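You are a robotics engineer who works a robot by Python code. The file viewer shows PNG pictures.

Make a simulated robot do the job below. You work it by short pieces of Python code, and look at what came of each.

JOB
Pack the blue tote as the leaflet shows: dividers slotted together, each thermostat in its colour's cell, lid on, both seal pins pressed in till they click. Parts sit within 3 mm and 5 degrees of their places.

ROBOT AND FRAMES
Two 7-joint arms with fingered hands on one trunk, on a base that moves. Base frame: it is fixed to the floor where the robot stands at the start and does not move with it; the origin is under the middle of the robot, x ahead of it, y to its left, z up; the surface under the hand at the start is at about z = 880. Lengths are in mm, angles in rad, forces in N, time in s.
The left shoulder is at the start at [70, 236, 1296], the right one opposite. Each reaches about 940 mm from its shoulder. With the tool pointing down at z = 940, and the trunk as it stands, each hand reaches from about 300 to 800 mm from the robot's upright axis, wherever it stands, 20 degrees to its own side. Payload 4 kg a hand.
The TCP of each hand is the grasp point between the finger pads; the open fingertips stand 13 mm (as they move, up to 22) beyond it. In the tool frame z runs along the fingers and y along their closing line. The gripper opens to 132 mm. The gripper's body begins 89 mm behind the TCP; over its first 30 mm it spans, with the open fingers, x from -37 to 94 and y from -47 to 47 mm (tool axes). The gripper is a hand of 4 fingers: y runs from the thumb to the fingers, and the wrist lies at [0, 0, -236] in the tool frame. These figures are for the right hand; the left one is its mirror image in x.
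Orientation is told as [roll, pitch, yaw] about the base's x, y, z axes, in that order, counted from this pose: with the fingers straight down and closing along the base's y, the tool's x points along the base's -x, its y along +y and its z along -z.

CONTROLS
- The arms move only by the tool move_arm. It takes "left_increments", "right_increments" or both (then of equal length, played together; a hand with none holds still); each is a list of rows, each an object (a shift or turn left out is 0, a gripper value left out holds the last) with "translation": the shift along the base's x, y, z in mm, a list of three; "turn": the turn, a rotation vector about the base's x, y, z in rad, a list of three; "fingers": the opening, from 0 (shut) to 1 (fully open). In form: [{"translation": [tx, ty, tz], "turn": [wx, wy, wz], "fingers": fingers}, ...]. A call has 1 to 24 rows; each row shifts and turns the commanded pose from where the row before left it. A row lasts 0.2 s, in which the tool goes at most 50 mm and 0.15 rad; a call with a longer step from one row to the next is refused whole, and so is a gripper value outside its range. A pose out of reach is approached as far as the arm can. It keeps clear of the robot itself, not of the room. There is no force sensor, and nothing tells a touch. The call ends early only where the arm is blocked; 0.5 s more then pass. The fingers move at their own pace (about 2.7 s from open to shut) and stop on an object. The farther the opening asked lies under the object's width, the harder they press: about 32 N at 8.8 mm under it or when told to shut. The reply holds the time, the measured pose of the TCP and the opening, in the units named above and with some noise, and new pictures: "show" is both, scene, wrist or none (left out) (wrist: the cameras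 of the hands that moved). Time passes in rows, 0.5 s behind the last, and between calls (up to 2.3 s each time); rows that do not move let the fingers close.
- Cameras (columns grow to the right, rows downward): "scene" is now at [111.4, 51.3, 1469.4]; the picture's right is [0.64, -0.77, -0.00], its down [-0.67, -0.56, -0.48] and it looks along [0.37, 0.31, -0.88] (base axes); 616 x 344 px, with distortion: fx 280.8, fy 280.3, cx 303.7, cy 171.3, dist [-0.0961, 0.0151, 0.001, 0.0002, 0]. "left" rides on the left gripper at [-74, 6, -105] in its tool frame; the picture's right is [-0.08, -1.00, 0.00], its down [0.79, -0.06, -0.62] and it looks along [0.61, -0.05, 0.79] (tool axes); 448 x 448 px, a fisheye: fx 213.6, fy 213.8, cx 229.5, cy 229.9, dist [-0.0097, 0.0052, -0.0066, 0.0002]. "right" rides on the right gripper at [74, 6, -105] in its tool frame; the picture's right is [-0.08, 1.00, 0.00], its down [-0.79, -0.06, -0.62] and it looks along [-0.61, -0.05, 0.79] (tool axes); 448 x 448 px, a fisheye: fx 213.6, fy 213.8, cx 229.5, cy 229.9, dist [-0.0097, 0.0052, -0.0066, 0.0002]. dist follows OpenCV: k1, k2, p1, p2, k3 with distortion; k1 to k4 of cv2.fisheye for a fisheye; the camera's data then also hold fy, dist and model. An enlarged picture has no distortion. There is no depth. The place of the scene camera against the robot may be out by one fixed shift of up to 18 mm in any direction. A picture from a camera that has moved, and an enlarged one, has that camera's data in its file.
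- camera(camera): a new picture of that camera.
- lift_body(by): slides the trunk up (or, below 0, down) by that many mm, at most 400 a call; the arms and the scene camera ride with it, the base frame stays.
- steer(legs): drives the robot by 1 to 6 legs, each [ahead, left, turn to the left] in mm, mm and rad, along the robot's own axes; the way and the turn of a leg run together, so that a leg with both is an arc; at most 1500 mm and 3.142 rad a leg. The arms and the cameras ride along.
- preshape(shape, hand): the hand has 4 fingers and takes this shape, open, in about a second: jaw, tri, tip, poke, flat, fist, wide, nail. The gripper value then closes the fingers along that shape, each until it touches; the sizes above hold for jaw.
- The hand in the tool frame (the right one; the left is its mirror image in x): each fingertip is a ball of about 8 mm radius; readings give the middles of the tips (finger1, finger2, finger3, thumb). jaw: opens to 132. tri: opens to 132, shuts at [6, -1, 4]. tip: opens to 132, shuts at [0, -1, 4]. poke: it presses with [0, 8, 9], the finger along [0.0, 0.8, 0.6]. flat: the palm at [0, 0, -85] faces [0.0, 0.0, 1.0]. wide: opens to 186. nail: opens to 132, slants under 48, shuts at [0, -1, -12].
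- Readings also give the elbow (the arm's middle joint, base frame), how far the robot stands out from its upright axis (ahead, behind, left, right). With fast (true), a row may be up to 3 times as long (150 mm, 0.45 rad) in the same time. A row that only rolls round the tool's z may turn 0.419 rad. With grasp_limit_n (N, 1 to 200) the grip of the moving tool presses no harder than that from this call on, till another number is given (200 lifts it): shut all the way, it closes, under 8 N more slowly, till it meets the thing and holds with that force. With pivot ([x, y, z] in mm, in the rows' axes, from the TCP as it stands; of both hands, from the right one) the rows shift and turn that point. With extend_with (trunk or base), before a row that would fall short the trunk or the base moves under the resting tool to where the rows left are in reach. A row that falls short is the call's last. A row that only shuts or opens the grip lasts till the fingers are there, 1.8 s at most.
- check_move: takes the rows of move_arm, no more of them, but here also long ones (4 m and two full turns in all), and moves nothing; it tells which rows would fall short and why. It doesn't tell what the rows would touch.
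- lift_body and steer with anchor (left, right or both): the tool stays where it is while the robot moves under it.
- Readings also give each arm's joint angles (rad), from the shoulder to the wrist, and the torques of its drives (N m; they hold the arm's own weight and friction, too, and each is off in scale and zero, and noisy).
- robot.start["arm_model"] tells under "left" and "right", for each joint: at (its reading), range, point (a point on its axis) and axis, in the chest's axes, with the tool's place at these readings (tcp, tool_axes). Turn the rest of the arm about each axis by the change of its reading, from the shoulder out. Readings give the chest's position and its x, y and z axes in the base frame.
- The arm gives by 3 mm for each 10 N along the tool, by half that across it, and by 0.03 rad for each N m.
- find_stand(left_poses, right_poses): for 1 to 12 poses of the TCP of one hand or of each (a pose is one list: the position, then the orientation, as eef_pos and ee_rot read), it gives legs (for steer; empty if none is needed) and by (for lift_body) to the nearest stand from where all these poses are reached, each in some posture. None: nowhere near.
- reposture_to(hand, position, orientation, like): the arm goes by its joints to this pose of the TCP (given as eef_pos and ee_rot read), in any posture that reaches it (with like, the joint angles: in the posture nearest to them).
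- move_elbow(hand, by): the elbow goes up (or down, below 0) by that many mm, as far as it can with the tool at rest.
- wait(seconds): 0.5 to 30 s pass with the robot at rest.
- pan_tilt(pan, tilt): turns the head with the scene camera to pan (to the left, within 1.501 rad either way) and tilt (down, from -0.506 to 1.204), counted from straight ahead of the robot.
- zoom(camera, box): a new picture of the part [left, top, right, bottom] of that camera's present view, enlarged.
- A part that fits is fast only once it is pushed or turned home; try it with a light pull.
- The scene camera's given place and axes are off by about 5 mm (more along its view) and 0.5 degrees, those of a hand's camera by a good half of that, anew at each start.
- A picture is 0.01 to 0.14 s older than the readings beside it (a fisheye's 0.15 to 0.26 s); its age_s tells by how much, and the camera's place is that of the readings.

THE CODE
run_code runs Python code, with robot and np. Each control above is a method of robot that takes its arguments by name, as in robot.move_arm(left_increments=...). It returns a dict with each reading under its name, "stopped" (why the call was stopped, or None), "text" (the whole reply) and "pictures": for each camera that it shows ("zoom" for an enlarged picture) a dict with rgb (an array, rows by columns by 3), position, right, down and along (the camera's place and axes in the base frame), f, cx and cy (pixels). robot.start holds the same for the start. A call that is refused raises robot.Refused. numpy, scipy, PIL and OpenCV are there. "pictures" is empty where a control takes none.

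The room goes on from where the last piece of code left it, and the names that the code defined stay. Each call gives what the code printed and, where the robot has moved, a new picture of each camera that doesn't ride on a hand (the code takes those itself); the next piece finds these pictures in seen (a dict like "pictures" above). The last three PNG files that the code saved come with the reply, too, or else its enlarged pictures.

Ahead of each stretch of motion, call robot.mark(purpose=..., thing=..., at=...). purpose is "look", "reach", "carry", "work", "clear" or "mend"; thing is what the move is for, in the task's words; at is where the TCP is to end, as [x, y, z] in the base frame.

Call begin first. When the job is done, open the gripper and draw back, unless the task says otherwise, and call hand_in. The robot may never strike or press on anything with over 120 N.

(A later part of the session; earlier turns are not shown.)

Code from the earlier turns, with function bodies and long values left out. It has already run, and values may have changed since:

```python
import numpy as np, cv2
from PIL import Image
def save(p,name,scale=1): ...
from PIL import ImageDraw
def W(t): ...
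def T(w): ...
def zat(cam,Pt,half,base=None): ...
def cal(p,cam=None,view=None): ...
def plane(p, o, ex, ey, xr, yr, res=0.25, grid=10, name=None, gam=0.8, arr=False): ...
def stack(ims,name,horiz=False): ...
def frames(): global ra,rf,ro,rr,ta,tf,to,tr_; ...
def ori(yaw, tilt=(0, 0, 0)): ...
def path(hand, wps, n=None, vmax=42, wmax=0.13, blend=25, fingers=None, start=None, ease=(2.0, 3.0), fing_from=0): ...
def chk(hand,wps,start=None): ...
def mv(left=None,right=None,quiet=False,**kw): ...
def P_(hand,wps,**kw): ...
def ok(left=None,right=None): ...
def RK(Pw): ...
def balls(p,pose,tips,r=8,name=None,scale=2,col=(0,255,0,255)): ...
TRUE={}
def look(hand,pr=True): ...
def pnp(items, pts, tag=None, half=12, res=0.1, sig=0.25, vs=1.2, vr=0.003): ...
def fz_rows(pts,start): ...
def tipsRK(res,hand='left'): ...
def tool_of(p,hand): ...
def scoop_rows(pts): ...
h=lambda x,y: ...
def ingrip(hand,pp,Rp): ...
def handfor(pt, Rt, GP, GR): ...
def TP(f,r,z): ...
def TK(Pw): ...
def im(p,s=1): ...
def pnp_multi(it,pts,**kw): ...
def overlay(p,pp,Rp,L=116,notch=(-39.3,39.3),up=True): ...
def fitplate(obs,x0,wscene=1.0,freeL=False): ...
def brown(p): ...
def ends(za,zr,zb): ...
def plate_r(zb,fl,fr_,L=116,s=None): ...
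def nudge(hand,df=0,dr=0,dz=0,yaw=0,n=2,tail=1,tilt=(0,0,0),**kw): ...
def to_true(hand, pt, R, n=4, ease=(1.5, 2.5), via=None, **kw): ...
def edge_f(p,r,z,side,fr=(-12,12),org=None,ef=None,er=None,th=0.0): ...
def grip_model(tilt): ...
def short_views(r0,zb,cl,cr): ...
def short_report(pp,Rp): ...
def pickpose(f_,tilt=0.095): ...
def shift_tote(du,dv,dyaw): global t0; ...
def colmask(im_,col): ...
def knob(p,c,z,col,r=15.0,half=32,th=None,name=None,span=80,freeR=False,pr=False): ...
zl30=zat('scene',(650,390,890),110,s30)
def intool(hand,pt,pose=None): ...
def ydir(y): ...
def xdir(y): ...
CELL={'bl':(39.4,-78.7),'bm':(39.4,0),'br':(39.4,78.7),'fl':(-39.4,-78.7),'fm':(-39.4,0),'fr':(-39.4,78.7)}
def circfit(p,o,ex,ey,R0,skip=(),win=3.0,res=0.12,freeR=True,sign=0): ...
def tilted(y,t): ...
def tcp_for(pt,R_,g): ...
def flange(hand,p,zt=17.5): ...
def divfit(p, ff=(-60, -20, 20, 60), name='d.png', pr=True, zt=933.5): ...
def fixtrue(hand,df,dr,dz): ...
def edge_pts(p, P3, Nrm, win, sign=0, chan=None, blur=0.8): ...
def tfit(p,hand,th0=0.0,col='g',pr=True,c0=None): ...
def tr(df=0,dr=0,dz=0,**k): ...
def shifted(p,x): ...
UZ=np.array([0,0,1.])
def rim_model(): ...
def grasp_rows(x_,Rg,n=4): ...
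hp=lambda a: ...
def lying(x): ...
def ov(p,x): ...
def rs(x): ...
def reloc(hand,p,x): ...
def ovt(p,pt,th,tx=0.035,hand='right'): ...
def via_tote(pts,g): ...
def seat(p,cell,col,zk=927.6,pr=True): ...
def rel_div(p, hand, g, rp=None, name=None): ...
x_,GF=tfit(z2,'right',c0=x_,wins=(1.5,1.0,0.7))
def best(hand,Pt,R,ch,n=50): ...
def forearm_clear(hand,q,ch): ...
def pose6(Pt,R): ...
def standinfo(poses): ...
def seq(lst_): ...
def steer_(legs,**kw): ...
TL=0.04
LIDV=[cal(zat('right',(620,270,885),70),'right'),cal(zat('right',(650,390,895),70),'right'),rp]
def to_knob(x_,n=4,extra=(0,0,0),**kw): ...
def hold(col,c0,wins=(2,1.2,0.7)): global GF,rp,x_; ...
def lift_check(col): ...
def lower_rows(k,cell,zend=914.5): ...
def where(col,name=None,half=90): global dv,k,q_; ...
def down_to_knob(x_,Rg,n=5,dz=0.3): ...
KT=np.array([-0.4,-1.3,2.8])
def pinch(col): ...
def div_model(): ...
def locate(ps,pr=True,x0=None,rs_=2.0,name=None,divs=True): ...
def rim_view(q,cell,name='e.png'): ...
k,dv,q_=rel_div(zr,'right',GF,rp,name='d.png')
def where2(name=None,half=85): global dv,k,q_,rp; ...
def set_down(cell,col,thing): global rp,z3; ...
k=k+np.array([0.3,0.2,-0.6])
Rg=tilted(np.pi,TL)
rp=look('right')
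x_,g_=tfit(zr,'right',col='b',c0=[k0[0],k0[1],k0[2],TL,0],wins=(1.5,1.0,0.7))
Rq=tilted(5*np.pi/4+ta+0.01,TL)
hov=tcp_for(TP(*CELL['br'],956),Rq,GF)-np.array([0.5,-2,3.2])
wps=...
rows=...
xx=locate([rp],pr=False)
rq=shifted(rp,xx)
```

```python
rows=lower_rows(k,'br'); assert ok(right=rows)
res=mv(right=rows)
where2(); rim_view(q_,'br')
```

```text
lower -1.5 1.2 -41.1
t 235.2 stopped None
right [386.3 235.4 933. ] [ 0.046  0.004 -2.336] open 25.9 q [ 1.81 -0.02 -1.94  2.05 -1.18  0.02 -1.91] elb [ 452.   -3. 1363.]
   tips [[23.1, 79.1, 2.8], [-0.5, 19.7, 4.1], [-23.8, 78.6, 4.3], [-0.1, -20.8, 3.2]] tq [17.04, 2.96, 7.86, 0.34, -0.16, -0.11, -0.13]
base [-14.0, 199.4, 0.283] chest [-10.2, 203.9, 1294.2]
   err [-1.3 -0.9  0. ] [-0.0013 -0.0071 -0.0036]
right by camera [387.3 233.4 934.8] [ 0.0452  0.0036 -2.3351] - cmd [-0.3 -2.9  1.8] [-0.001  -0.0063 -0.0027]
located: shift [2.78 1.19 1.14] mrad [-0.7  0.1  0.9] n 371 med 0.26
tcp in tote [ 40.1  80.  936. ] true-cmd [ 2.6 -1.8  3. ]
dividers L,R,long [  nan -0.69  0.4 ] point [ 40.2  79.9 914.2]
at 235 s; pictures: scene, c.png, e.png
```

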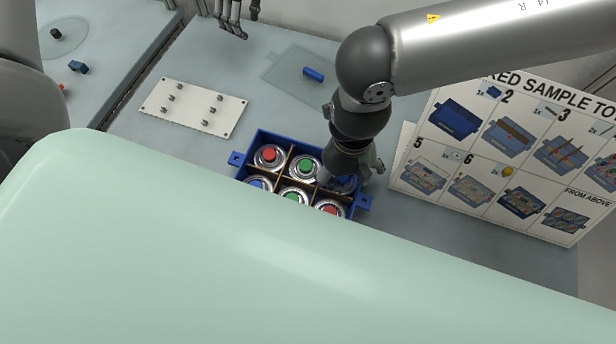

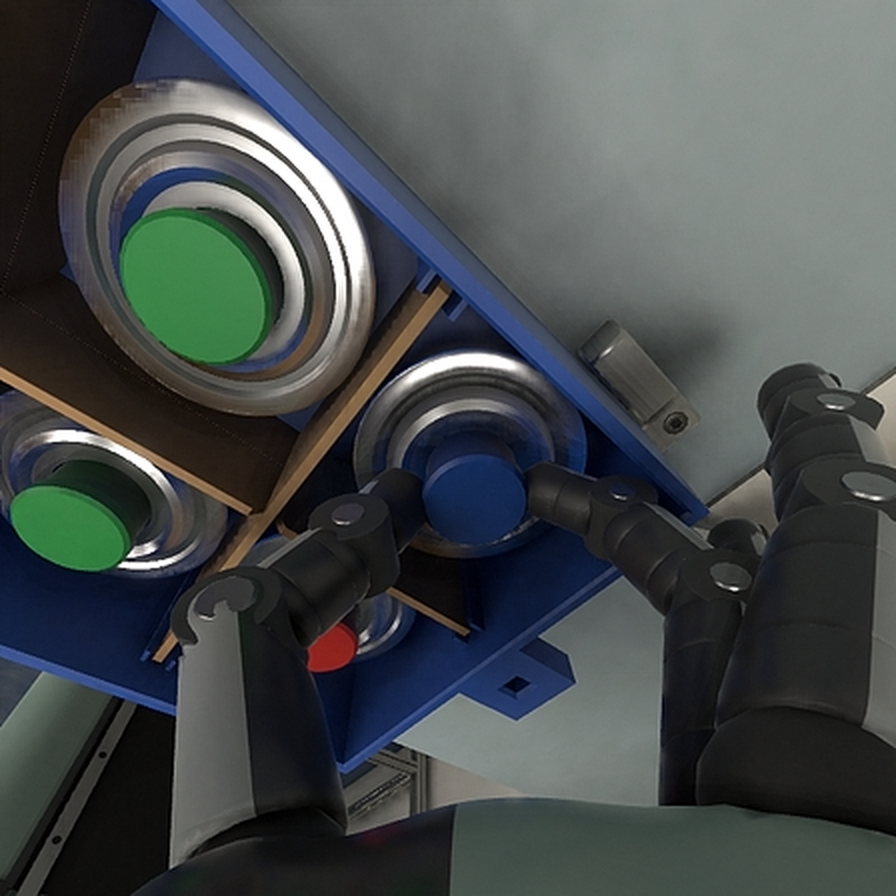

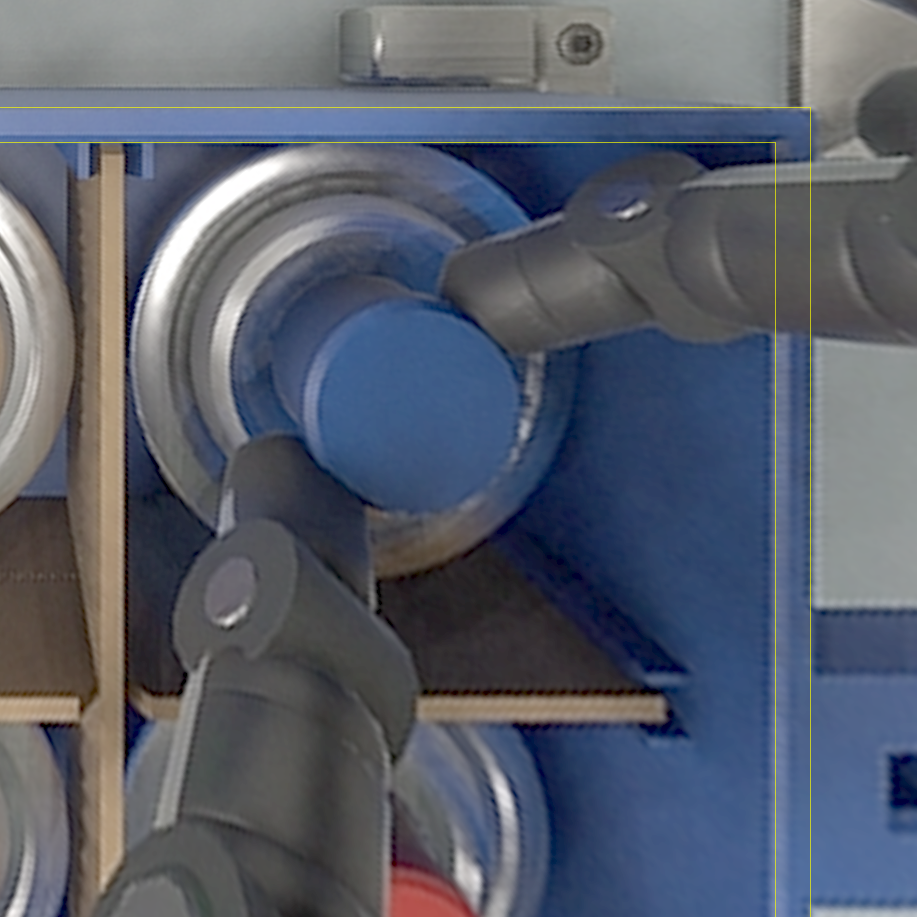

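```python
try:
    set_down('br','b','blue thermostat in the back right cell')
except ValueError as e: print('fit failed',e)
xx=locate([rp],pr=False)
zb=shifted(cal(zat('right',TP(*CELL['br'],915),48),'right'),xx)
q,e=circfit(zb,TP(*CELL['br'],910.8),tr_,tf,35,win=2.5); print('br flange off (r,f)',q.round(2),e); circfit.img.save('k.png')
```

```text
t 235.9 stopped None
right [386.5 236.8 930.1] [ 0.046  0.004 -2.336] open 25.9 q [ 1.8  -0.02 -1.94  2.05 -1.18  0.02 -1.91] elb [ 452.    0. 1365.]
   tips [[23.1, 79.1, 2.8], [-0.5, 19.7, 4.1], [-23.8, 78.6, 4.3], [-0.1, -20.8, 3.2]] tq [16.28, 3.16, 7.53, -0.12, -0.06, -0.14, -0.2]
base [-14.0, 199.4, 0.283] chest [-10.2, 204.1, 1294.2]
   err [-0.2 -0.6  0.6] [-0.0013 -0.0071 -0.0036]
t 238.5 stopped None
right [386.7 235.9 974.7] [ 0.046  0.004 -2.336] open 32.3 q [ 1.88  0.01 -1.86  2.09 -1.22  0.11 -1.89] elb [ 444.  -11. 1394.]
   tips [[23.3, 103.0, -13.3], [-0.1, 23.8, 4.6], [-23.0, 98.9, -9.5], [0.2, -26.0, 4.1]] tq [16.26, 3.55, 7.25, -0.84, -0.1, -0.04, -0.2]
base [-14.0, 199.4, 0.283] chest [-10.3, 204.1, 1294.2]
   err [-0.  -1.5  1.2] [-0.0013 -0.0071 -0.0036]
right by camera [386.2 236.1 976.2] [ 0.0449  0.002  -2.3355] - cmd [-0.5 -1.3  2.7] [-0.0019 -0.005  -0.0031]
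located: shift [ 1.78 -0.73  1.  ] mrad [-0.2 -0.5  1.2] n 483 med 0.23
br off (f,r) [-0.4  0.6] free fit [ 5.8 -3.3] cam at [  86.   22. 1084.]
br flange off (r,f) [ 0.35 -0.54 35.01] 0.050326436650429685
at 239 s; pictures: scene, c.png, k.png
```

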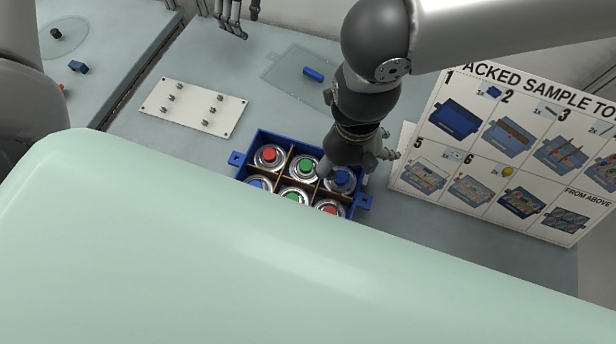

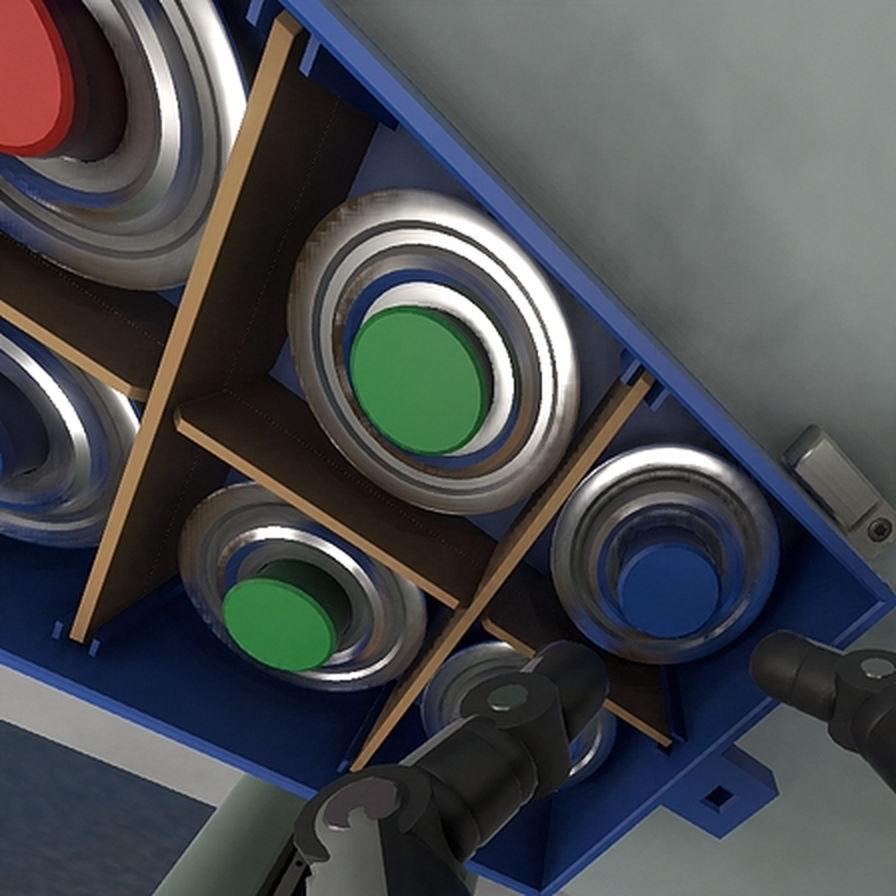

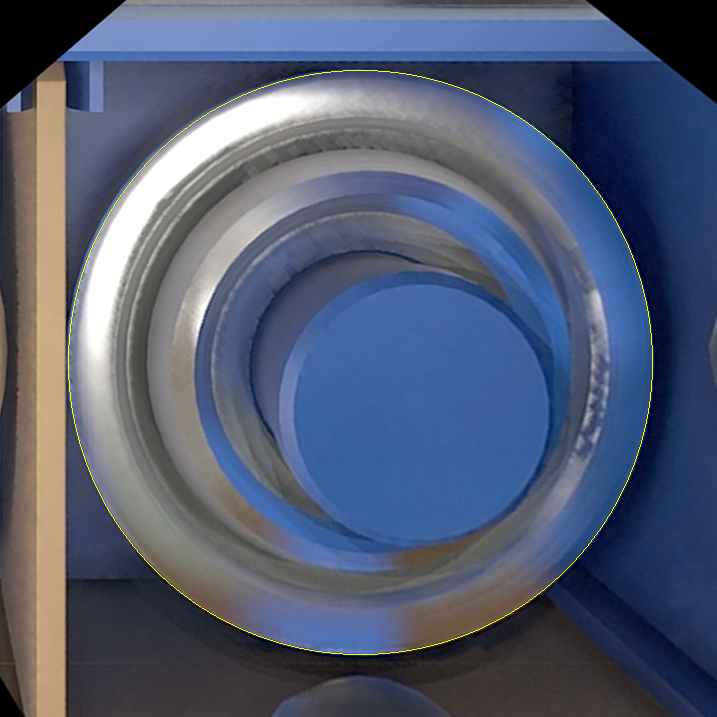

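```python
def enh(I,k=6,sig=25):
    a=np.asarray(I).astype(np.float32); g=a.mean(2); m=(g>8).astype(np.float32); b=cv2.GaussianBlur(g*m,(0,0),sig)/np.maximum(cv2.GaussianBlur(m,(0,0),sig),1e-3)
    return Image.fromarray(np.clip(128+k*(g-b),0,255).astype(np.uint8)).convert('RGB')
def gridon(I,xr,yr,res,grid):
    d=ImageDraw.Draw(I,'RGBA')
    for y in np.arange(np.ceil(yr[0]/grid)*grid,yr[1],grid):
        r=(yr[1]-y)/res; d.line([(0,r),(I.width,r)],fill=(255,255,0,120 if abs(y)<1e-6 else 50)); d.text((2,r),'%g'%y,fill=(255,255,0,255))
    for x in np.arange(np.ceil(xr[0]/grid)*grid,xr[1],grid):
        c=(x-xr[0])/res; d.line([(c,0),(c,I.height)],fill=(255,255,0,120 if abs(x)<1e-6 else 50)); d.text((c+2,2),'%g'%x,fill=(255,255,0,255))
    return I
def lidview(p,o,yaw,xr=(-160,160),yr=(-100,100),res=0.25,grid=20,k=6):
    f_=np.array([np.cos(yaw),np.sin(yaw),0]); r_=np.array([np.sin(yaw),-np.cos(yaw),0])
    return gridon(enh(plane(p,o,r_,f_,xr,yr,res,grid=0,gam=1),k,6/res),xr,yr,res,grid)
LO=np.array([650,390,888.]); LA=ta-0.245
lp=look('left'); zl=cal(zat('left',(650,400,888),120),'left')
zs=cal(zat('scene',(650,390,888),115),'scene',view='nowscene'); save(zs,'s.png',2)
lidview(zs,LO,LA).save('a.png'); stack([lidview(LIDV[0],LO,LA,(20,160),(-100,100),0.25),lidview(LIDV[1],LO,LA,(-160,60),(-100,100),0.25)][::-1],'b.png',horiz=True)
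```

```text
left by camera [ 650.3  562.  1011.1] [-0.0011  0.0014  1.3282] - cmd [0.2 0.3 0.2] [-0.0016 -0.0007  0.0024]
at 239 s; pictures: s.png, a.png, b.png
```

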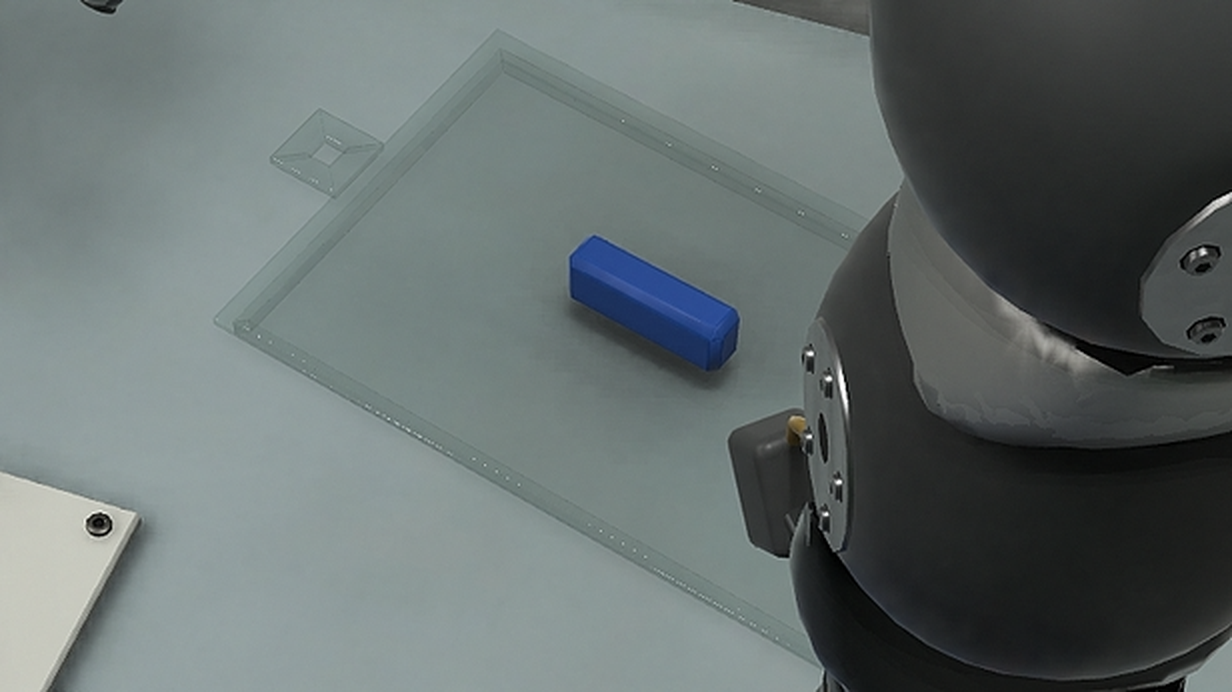

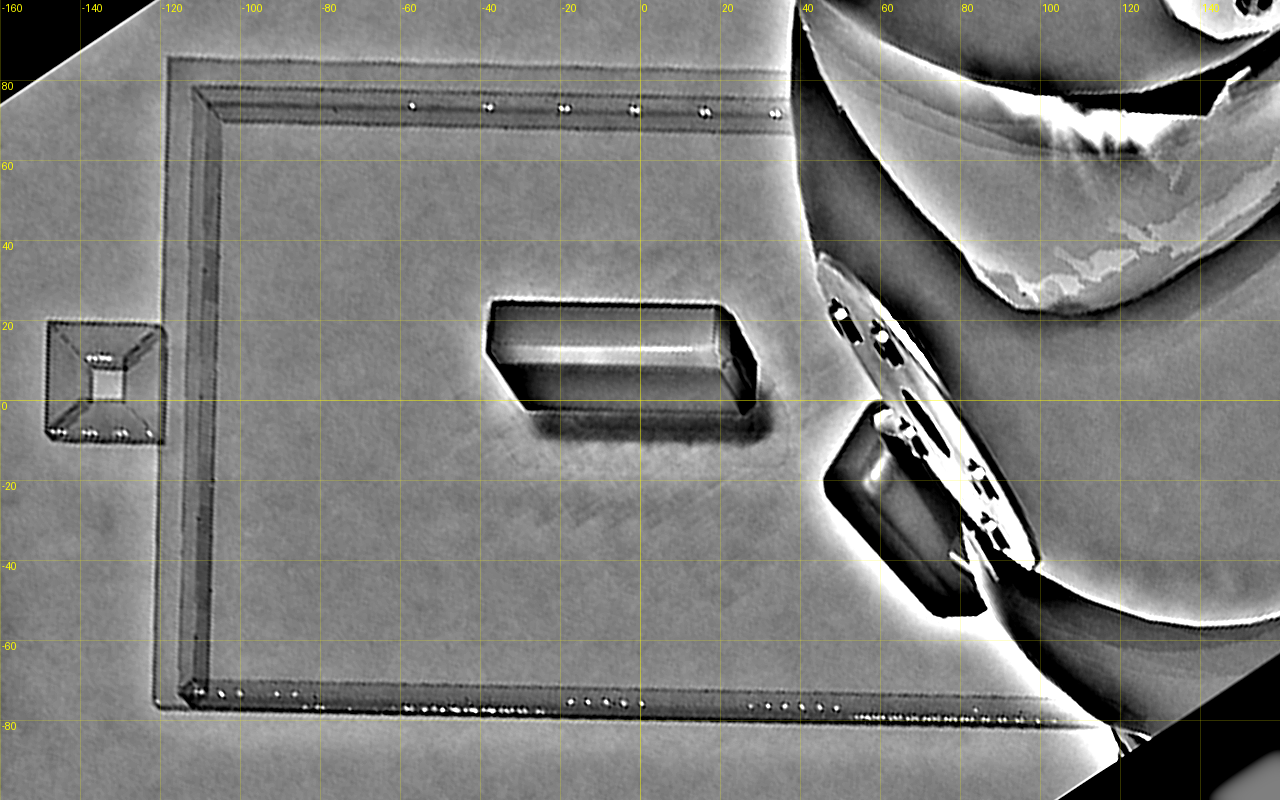

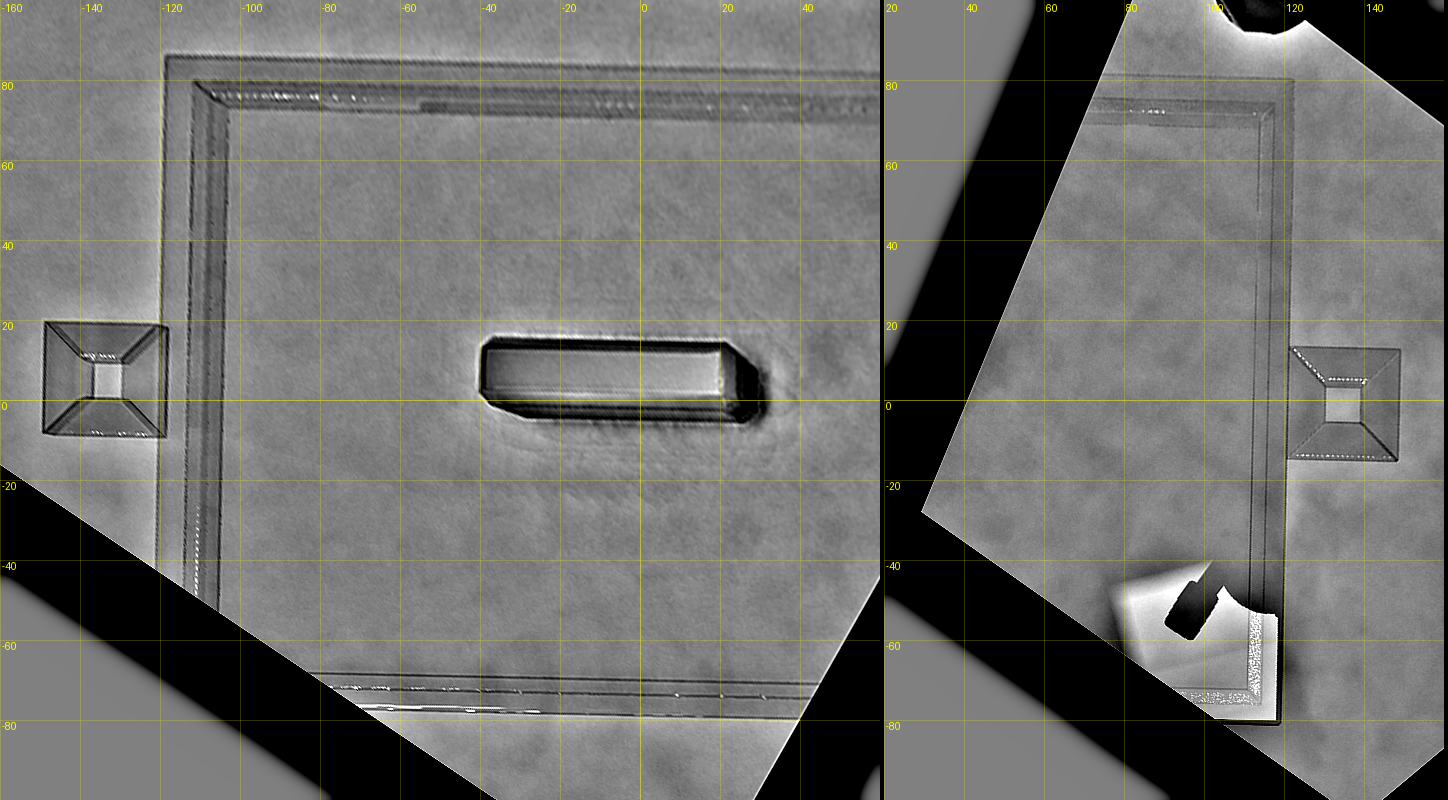

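```python
LA2=LA-0.0213; f_=np.array([np.cos(LA),np.sin(LA),0]); r_=np.array([np.sin(LA),-np.cos(LA),0]); LO2=LO+f_*1.8+r_*0.2; LO2[2]=887; print(LO2,LA2)
RL=ori(np.pi/2+LA2)
rowsR=P_('right',[((386,225,1005),tilted(3.7,0.03)),((390,120,1015),ori(2.6)),((404,10,1012),ori(np.pi/2))],blend=[15,50],wmax=0.145,fingers=56/132,fing_from=3)
rowsL=[{}]*4+P_('left',[((651,420,975),RL),((LO2[0],LO2[1],938),RL)],blend=35,n=len(rowsR)-6,fingers=42/132)
print(len(rowsR),len(rowsL)); assert ok(rowsL,rowsR)
robot.mark(purpose='reach',thing='lid',at=W((LO2[0],LO2[1],904)).tolist())
res=mv(rowsL,rowsR)
lp=look('left'); save(lp,'l.png',2); rp=look('right'); save(rp,'r.png',2)
```

```text
[651.70628211 389.3928745  887.        ] -0.252491039973695
18 16
t 243.3 stopped None
left [650.4 390.9 937.6] [ 0.002 -0.003  1.319] open 41.7 q [ 1.76  0.44 -2.06  1.38 -1.2   0.24 -0.88] elb [ 435.  555. 1344.]
   tips [[-22.7, 29.3, 4.9], [-0.1, 28.5, 6.4], [23.4, 28.4, 5.0], [-0.3, -31.0, 3.9]] tq [22.37, -1.94, 7.09, -2.85, -0.08, 0.17, 0.09]
base [-14.0, 199.4, 0.283] chest [-9.2, 202.7, 1297.0]
   err [-1.3  1.5 -0.4] [0.0034 0.0012 0.0007]
t 243.3 stopped None
right [ 402.9    9.3 1013.2] [0.003 0.003 1.574] open 55.0 q [ 2.03  0.78 -1.97  2.44 -1.28  0.15  0.05] elb [ 358. -261. 1403.]
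   tips [[23.3, 103.0, -13.3], [0.3, 34.6, 4.8], [-22.9, 98.0, -8.1], [-0.4, -37.8, 4.2]] tq [13.65, -1.82, 6.58, -0.47, -0.01, 0.02, -0.15]
base [-14.0, 199.4, 0.283] chest [-9.2, 202.7, 1297.0]
   err [-1.1 -0.7  1.2] [-0.003   0.003   0.0032]
left by camera [652.9 390.  939.1] [ 0.0017 -0.0017  1.3182] - cmd [1.2 0.6 1.1] [ 0.002   0.0012 -0.0001]
right by camera [ 402.1    9.1 1014.6] [0.0044 0.0016 1.5736] - cmd [-1.9 -0.9  2.6] [-0.0016  0.0043  0.0028]
at 243 s; pictures: scene, l.png, r.png
```

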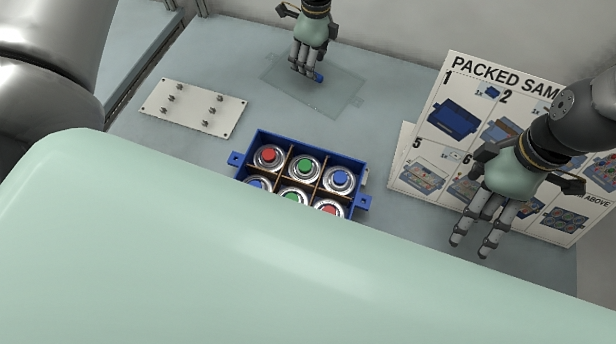

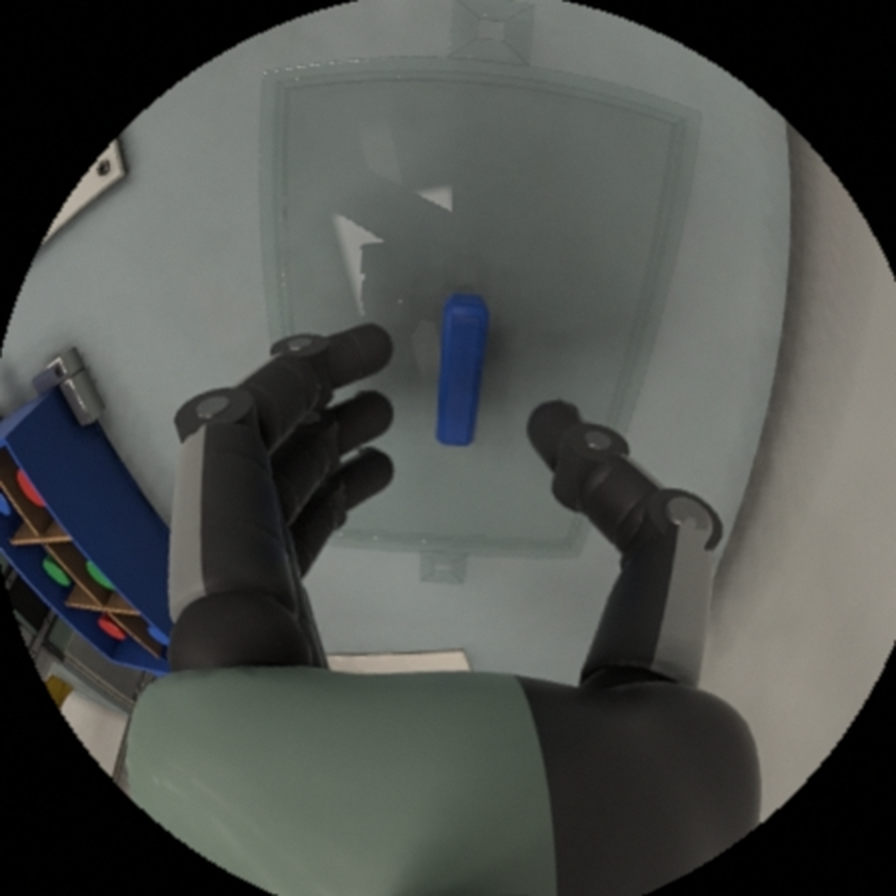

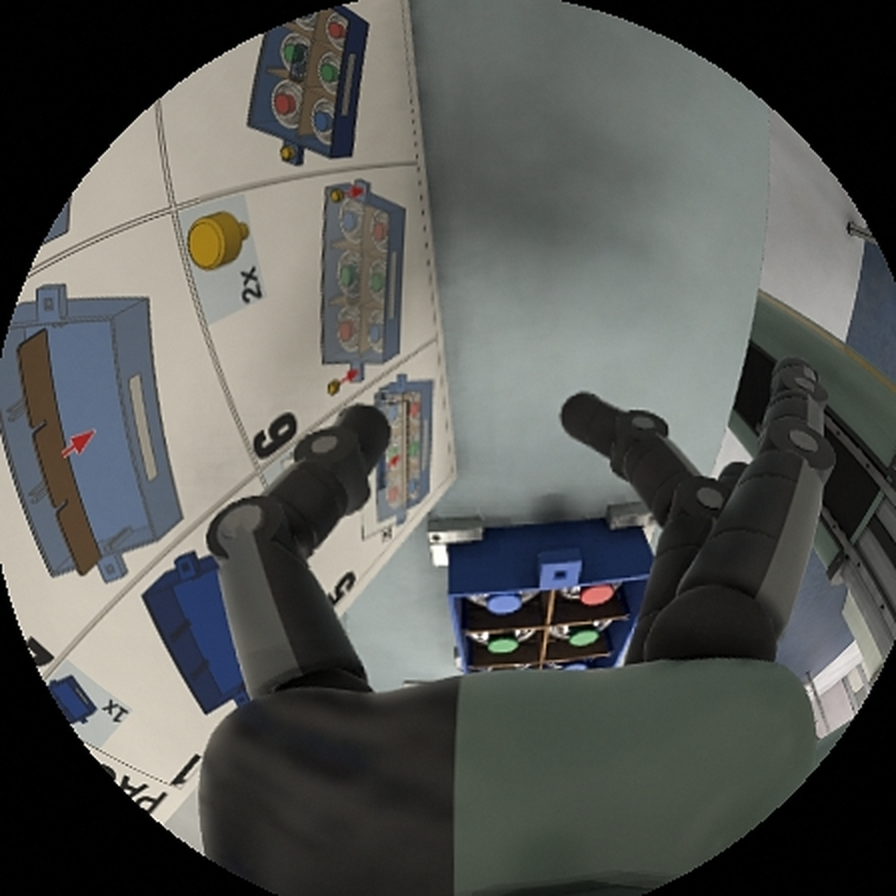

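```python
zt=cal(zat('right',TP(0,60,930),85),'right'); xx=locate([zt],name='a.png'); q=shifted(zt,xx); o_=divfit(q,name=None)
for c_,cl in (('fr','r'),('fm','g'),('bm','g')):
    try: seat(q,c_,cl,929.3)
    except Exception as e: print(c_,'no fit')
zh=cal(zat('left',(LO2[0],LO2[1],897),45),'left'); save(zh,'c.png',2)
lidview(lp,LO2,LA2,k=8).save('b.png')
```

```text
located: shift [ 1.76 -2.15  1.6 ] mrad [ 1.2 -0.6 -0.2] n 253 med 0.1
L [(-65, 0.1), (-55, 0.1), (-45, 0.2), (-35, 0.0), (-25, 0.1), (-15, 0.3), (15, 0.3), (25, 0.2), (35, -0.0), (45, -0.1), (55, 0.3), (65, 0.3)]
R [(-65, -0.2), (-55, -0.2), (-45, -0.2), (-35, -0.2), (-25, -0.3), (-15, -0.2), (15, -0.2), (25, -0.1), (35, -0.2), (45, -0.3), (55, -0.1), (65, -0.2)]
long [(-55, 0.1), (-25, 0.1), (-15, 0.1), (-5, 0.1), (5, 0.1), (15, 0.1), (25, 0.1), (55, 0.0), (65, 0.0), (75, 0.0), (85, 0.0), (95, 0.0)]
fr off (f,r) [-1.6 -3.3] free fit [-1.8 -2.9] cam at [  52.  382. 1123.]
fm off (f,r) [ 0.  -0.6] free fit [-1.  -1.5] cam at [  52.  382. 1123.]
bm off (f,r) [ 0.9 -1.5] free fit [ 0.9 -1.7] cam at [  52.  382. 1123.]
at 243 s; pictures: a.png, c.png, b.png
```

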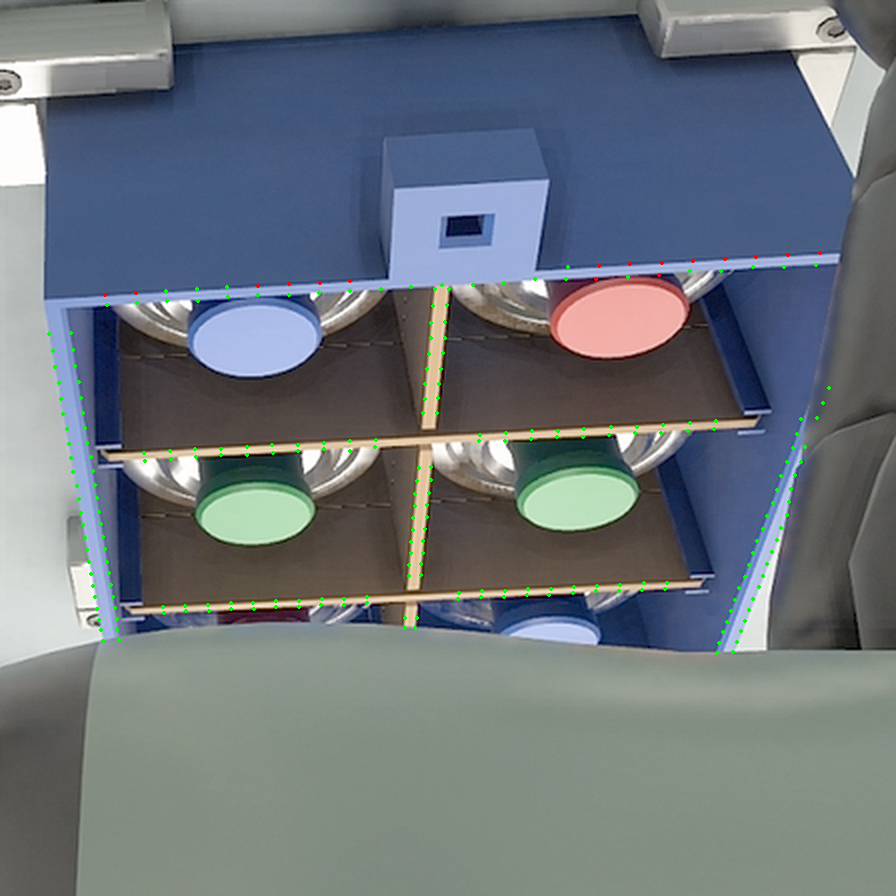

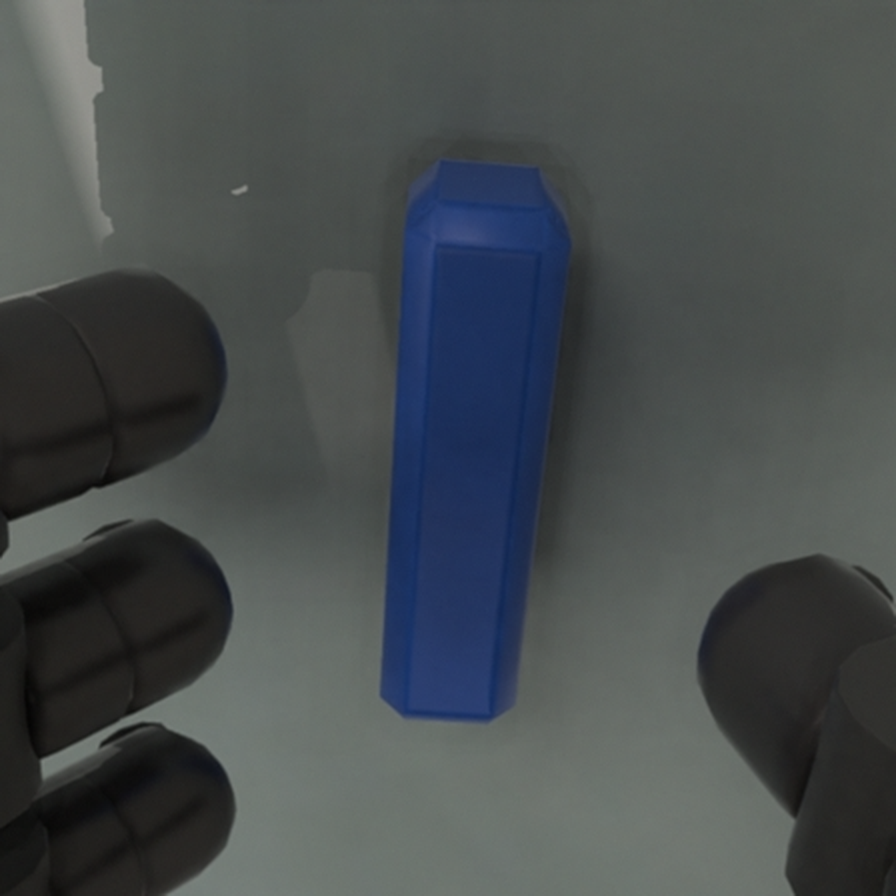

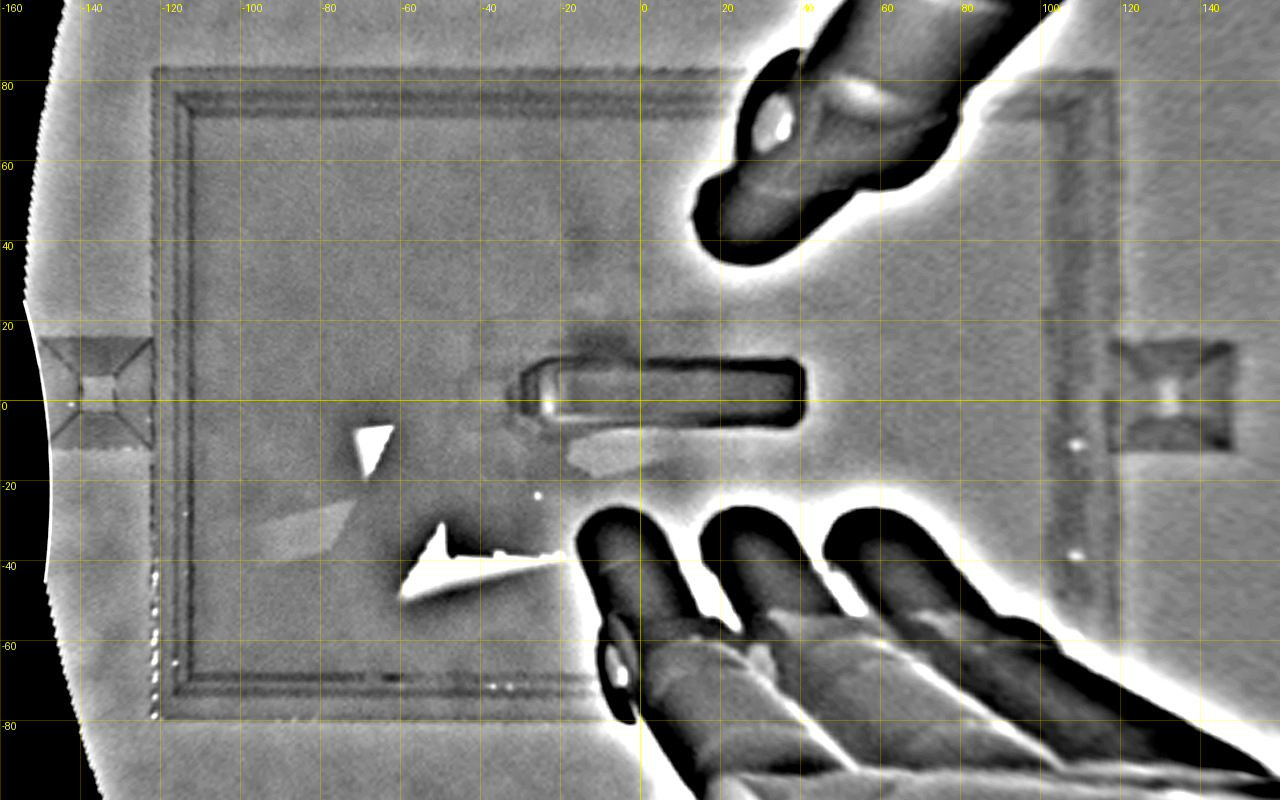

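```python
zs=cal(zat('scene',TP(0,45,925),70),'scene',view='nowscene'); xx=locate([zs]); q=shifted(zs,xx); o_=divfit(q,name=None)
for c_,cl in (('fr','r'),('fm','g'),('bm','g'),('br','b')):
    try: seat(q,c_,cl,929.3)
    except Exception as e: print(c_,'no fit')
plane(q,TP(0,40,929.3),tr_,tf,(-75,90),(-60,70),0.14,grid=10,name='a.png');
```

```text
located: shift [ 0.39 -0.51  0.98] mrad [-0.3 -0.2  0.6] n 150 med 0.06
L [(-35, -0.5), (-25, -0.5), (-15, -0.5), (15, -0.4), (25, -0.4), (35, -0.4)]
R [(-35, -0.5), (-25, -0.5), (-15, -0.6), (15, -0.5), (25, -0.4), (35, -0.4), (45, -0.4), (55, -0.4), (65, -0.4)]
long [(-95, -0.0), (-85, -0.0), (-75, -0.0), (-65, -0.1), (-55, -0.2), (-25, -0.2), (-15, -0.2), (-5, -0.2), (5, -0.2), (15, -0.3), (25, -0.2), (55, -0.2), (65, -0.3), (75, -0.3), (85, -0.3), (95, -0.3), (105, -0.3)]
fr off (f,r) [-0.8 -0.7] free fit [-0.9 -0.7] cam at [-194.   78. 1460.]
fm off (f,r) [-0.3  0. ] free fit [-0.4  0. ] cam at [-194.   78. 1460.]
bm off (f,r) [0.8 1.1] free fit [0.6 1.2] cam at [-194.   78. 1460.]
br off (f,r) [ 1.4 -1.4] free fit [-1.1 -2.1] cam at [-194.   78. 1460.]
at 243 s; pictures: a.png
```

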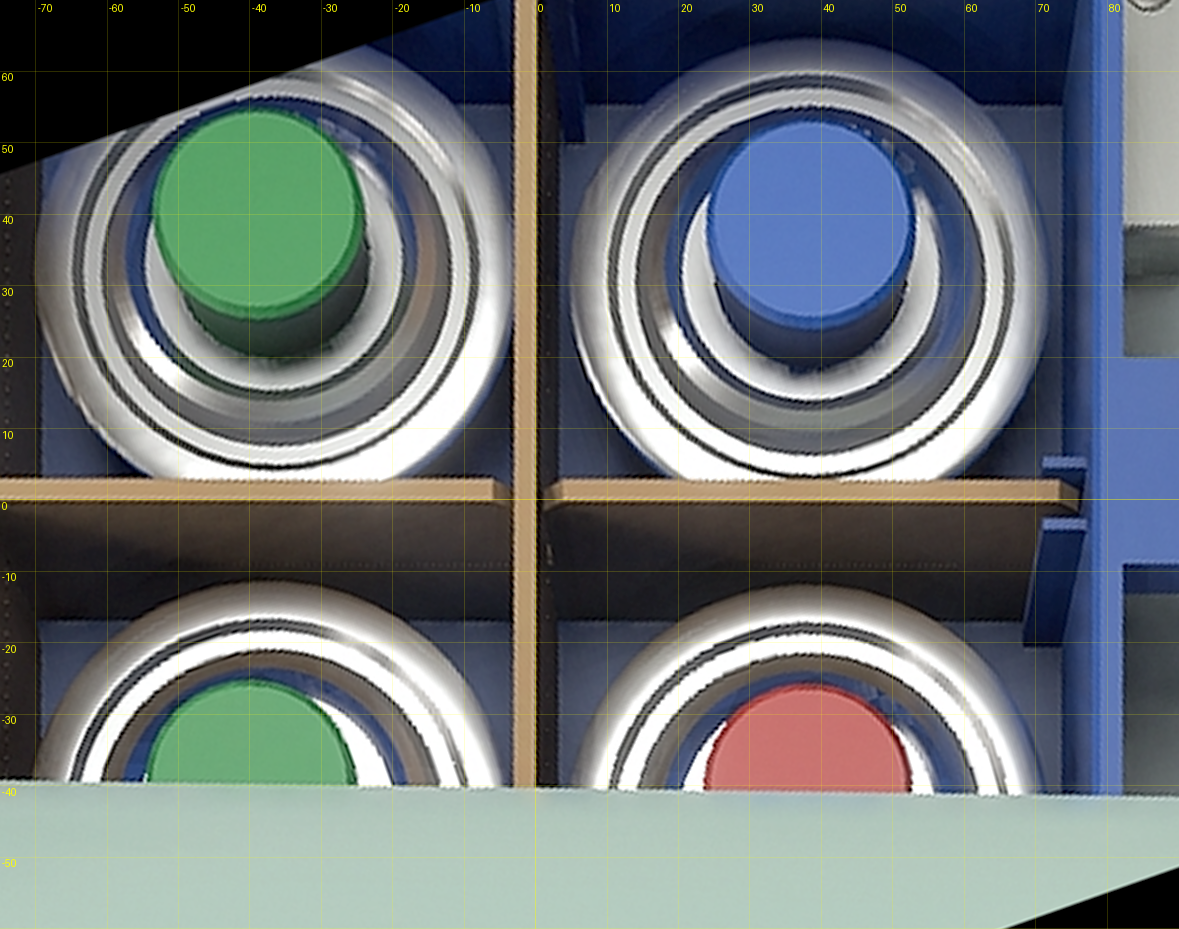

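```python
zo=cal(zl30,'scene',view='nowscene'); zn=cal(zat('scene',(LO2[0],LO2[1],897),40),'scene',view='nowscene')
f_=np.array([np.cos(LA2),np.sin(LA2),0]); r_=np.array([np.sin(LA2),-np.cos(LA2),0])
ims=[]
for z_ in (904,908):
    ims.append(stack([plane(p,np.array([LO2[0],LO2[1],z_]),r_,f_,(-45,45),(-22,22),0.2,grid=10,gam=0.6) for p in (zh,LIDV[1],zo)],'t.png',horiz=True) or Image.open('t.png').copy())
stack(ims,'a.png')
# side view on the handle's near face
plane(zo,np.array([LO2[0],LO2[1],879.5])-f_*7,r_,UZ,(-45,45),(-5,45),0.1,grid=5,name='b.png',gam=0.7); save(zn,'s.png',2)
```

```text
at 243 s; pictures: a.png, b.png, s.png
```

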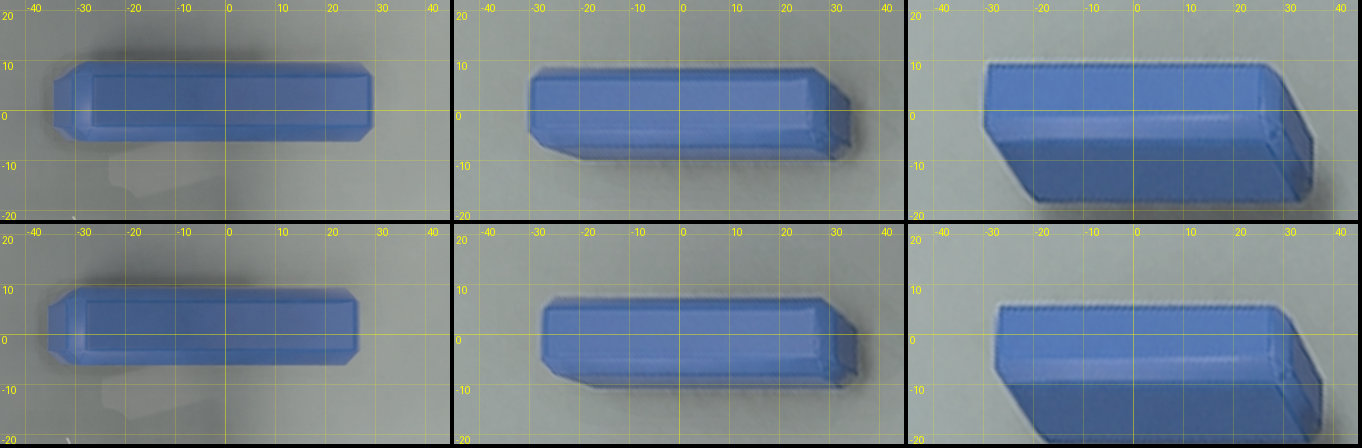

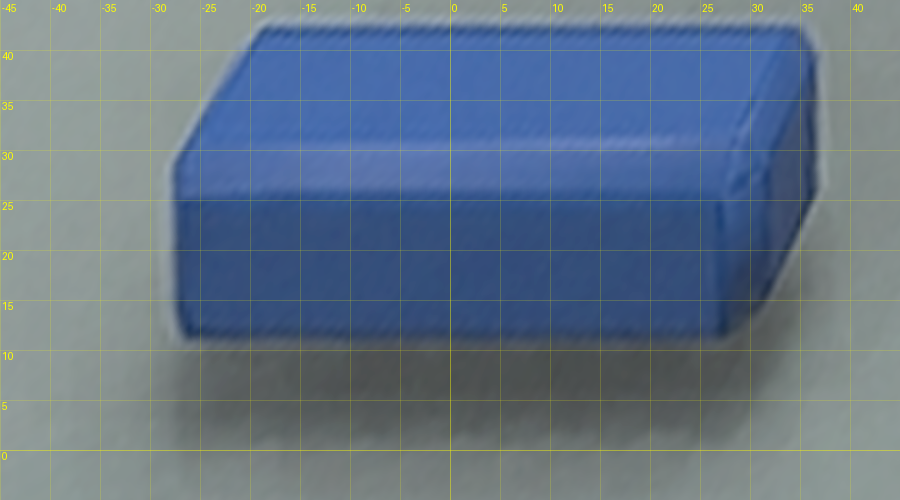

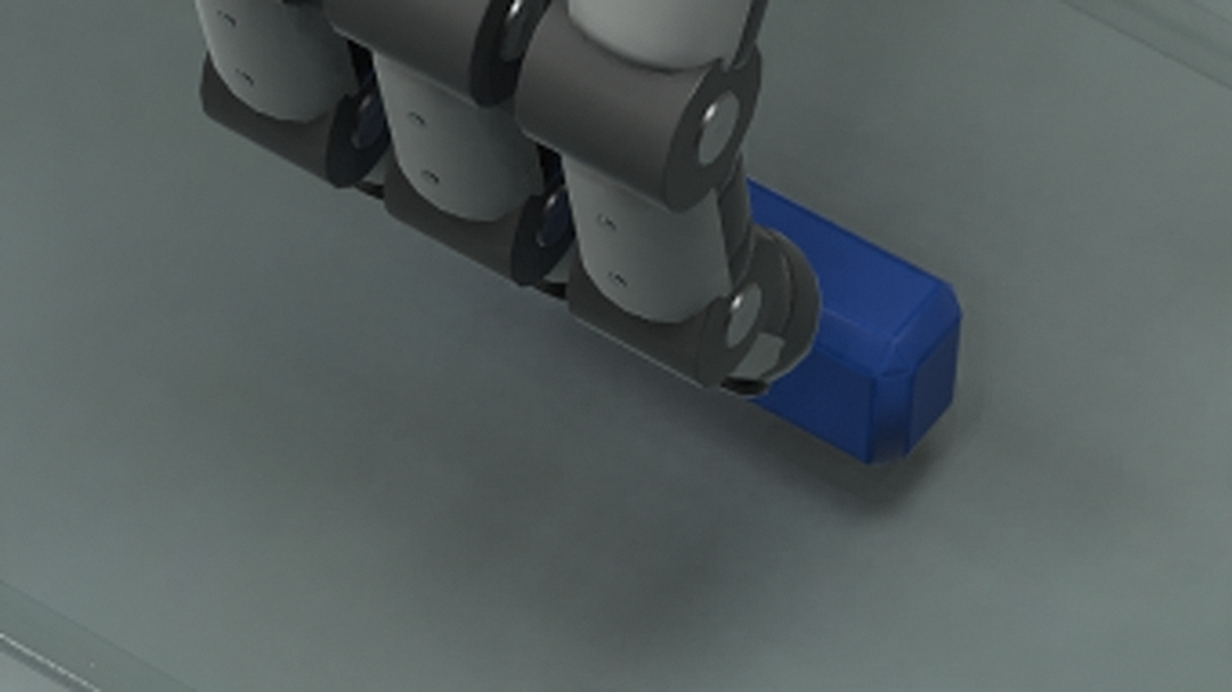

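```python
LA3=LA2-0.003; HC=LO2+f_*1.6-r_*1.0
tg=HC-f_*1.0; tg[2]=903.8
RLt=ori(np.pi/2+LA3)
rows=path('left',[(tg+UZ*16,RLt),(tg,RLt)],start=TRUE['left'],n=5,blend=8,fingers=28/132)+[{},{}]
res=mv(left=rows)
lp=look('left'); tips=np.array(res['left_fingertips'])
zh=cal(zat('left',(HC[0],HC[1],900),48),'left'); balls(zh,TRUE['left'],tips,name='c.png')
zn=cal(zat('scene',(HC[0],HC[1],900),42),'scene',view='nowscene'); save(zn,'s.png',2)
plane(zh,np.array([T(TRUE['left'][0])[0],T(TRUE['left'][0])[1],907]),r_,f_,(-45,45),(-22,22),0.1,grid=5,gam=0.6,name='a.png');
```

```text
t 245.1 stopped None
left [649.2 389.6 904.1] [ 0.002 -0.003  1.319] open 28.0 q [ 1.7   0.43 -2.08  1.35 -1.15  0.21 -0.89] elb [ 437.  554. 1325.]
   tips [[-22.6, 21.6, 5.2], [0.3, 22.5, 4.9], [23.3, 22.2, 5.1], [-0.3, -23.9, 3.7]] tq [21.37, -1.14, 6.0, -2.86, -0.21, 0.2, 0.0]
base [-14.0, 199.4, 0.283] chest [-9.5, 202.3, 1297.0]
   err [-2.1 -0.   1.4] [0.0054 0.0024 0.0036]
left by camera [651.5 390.3 903.4] [ 0.0001 -0.0006  1.3199] - cmd [0.1 0.7 0.6] [0.0026 0.0012 0.0045]
at 245 s; pictures: scene, c.png, s.png, a.png
```

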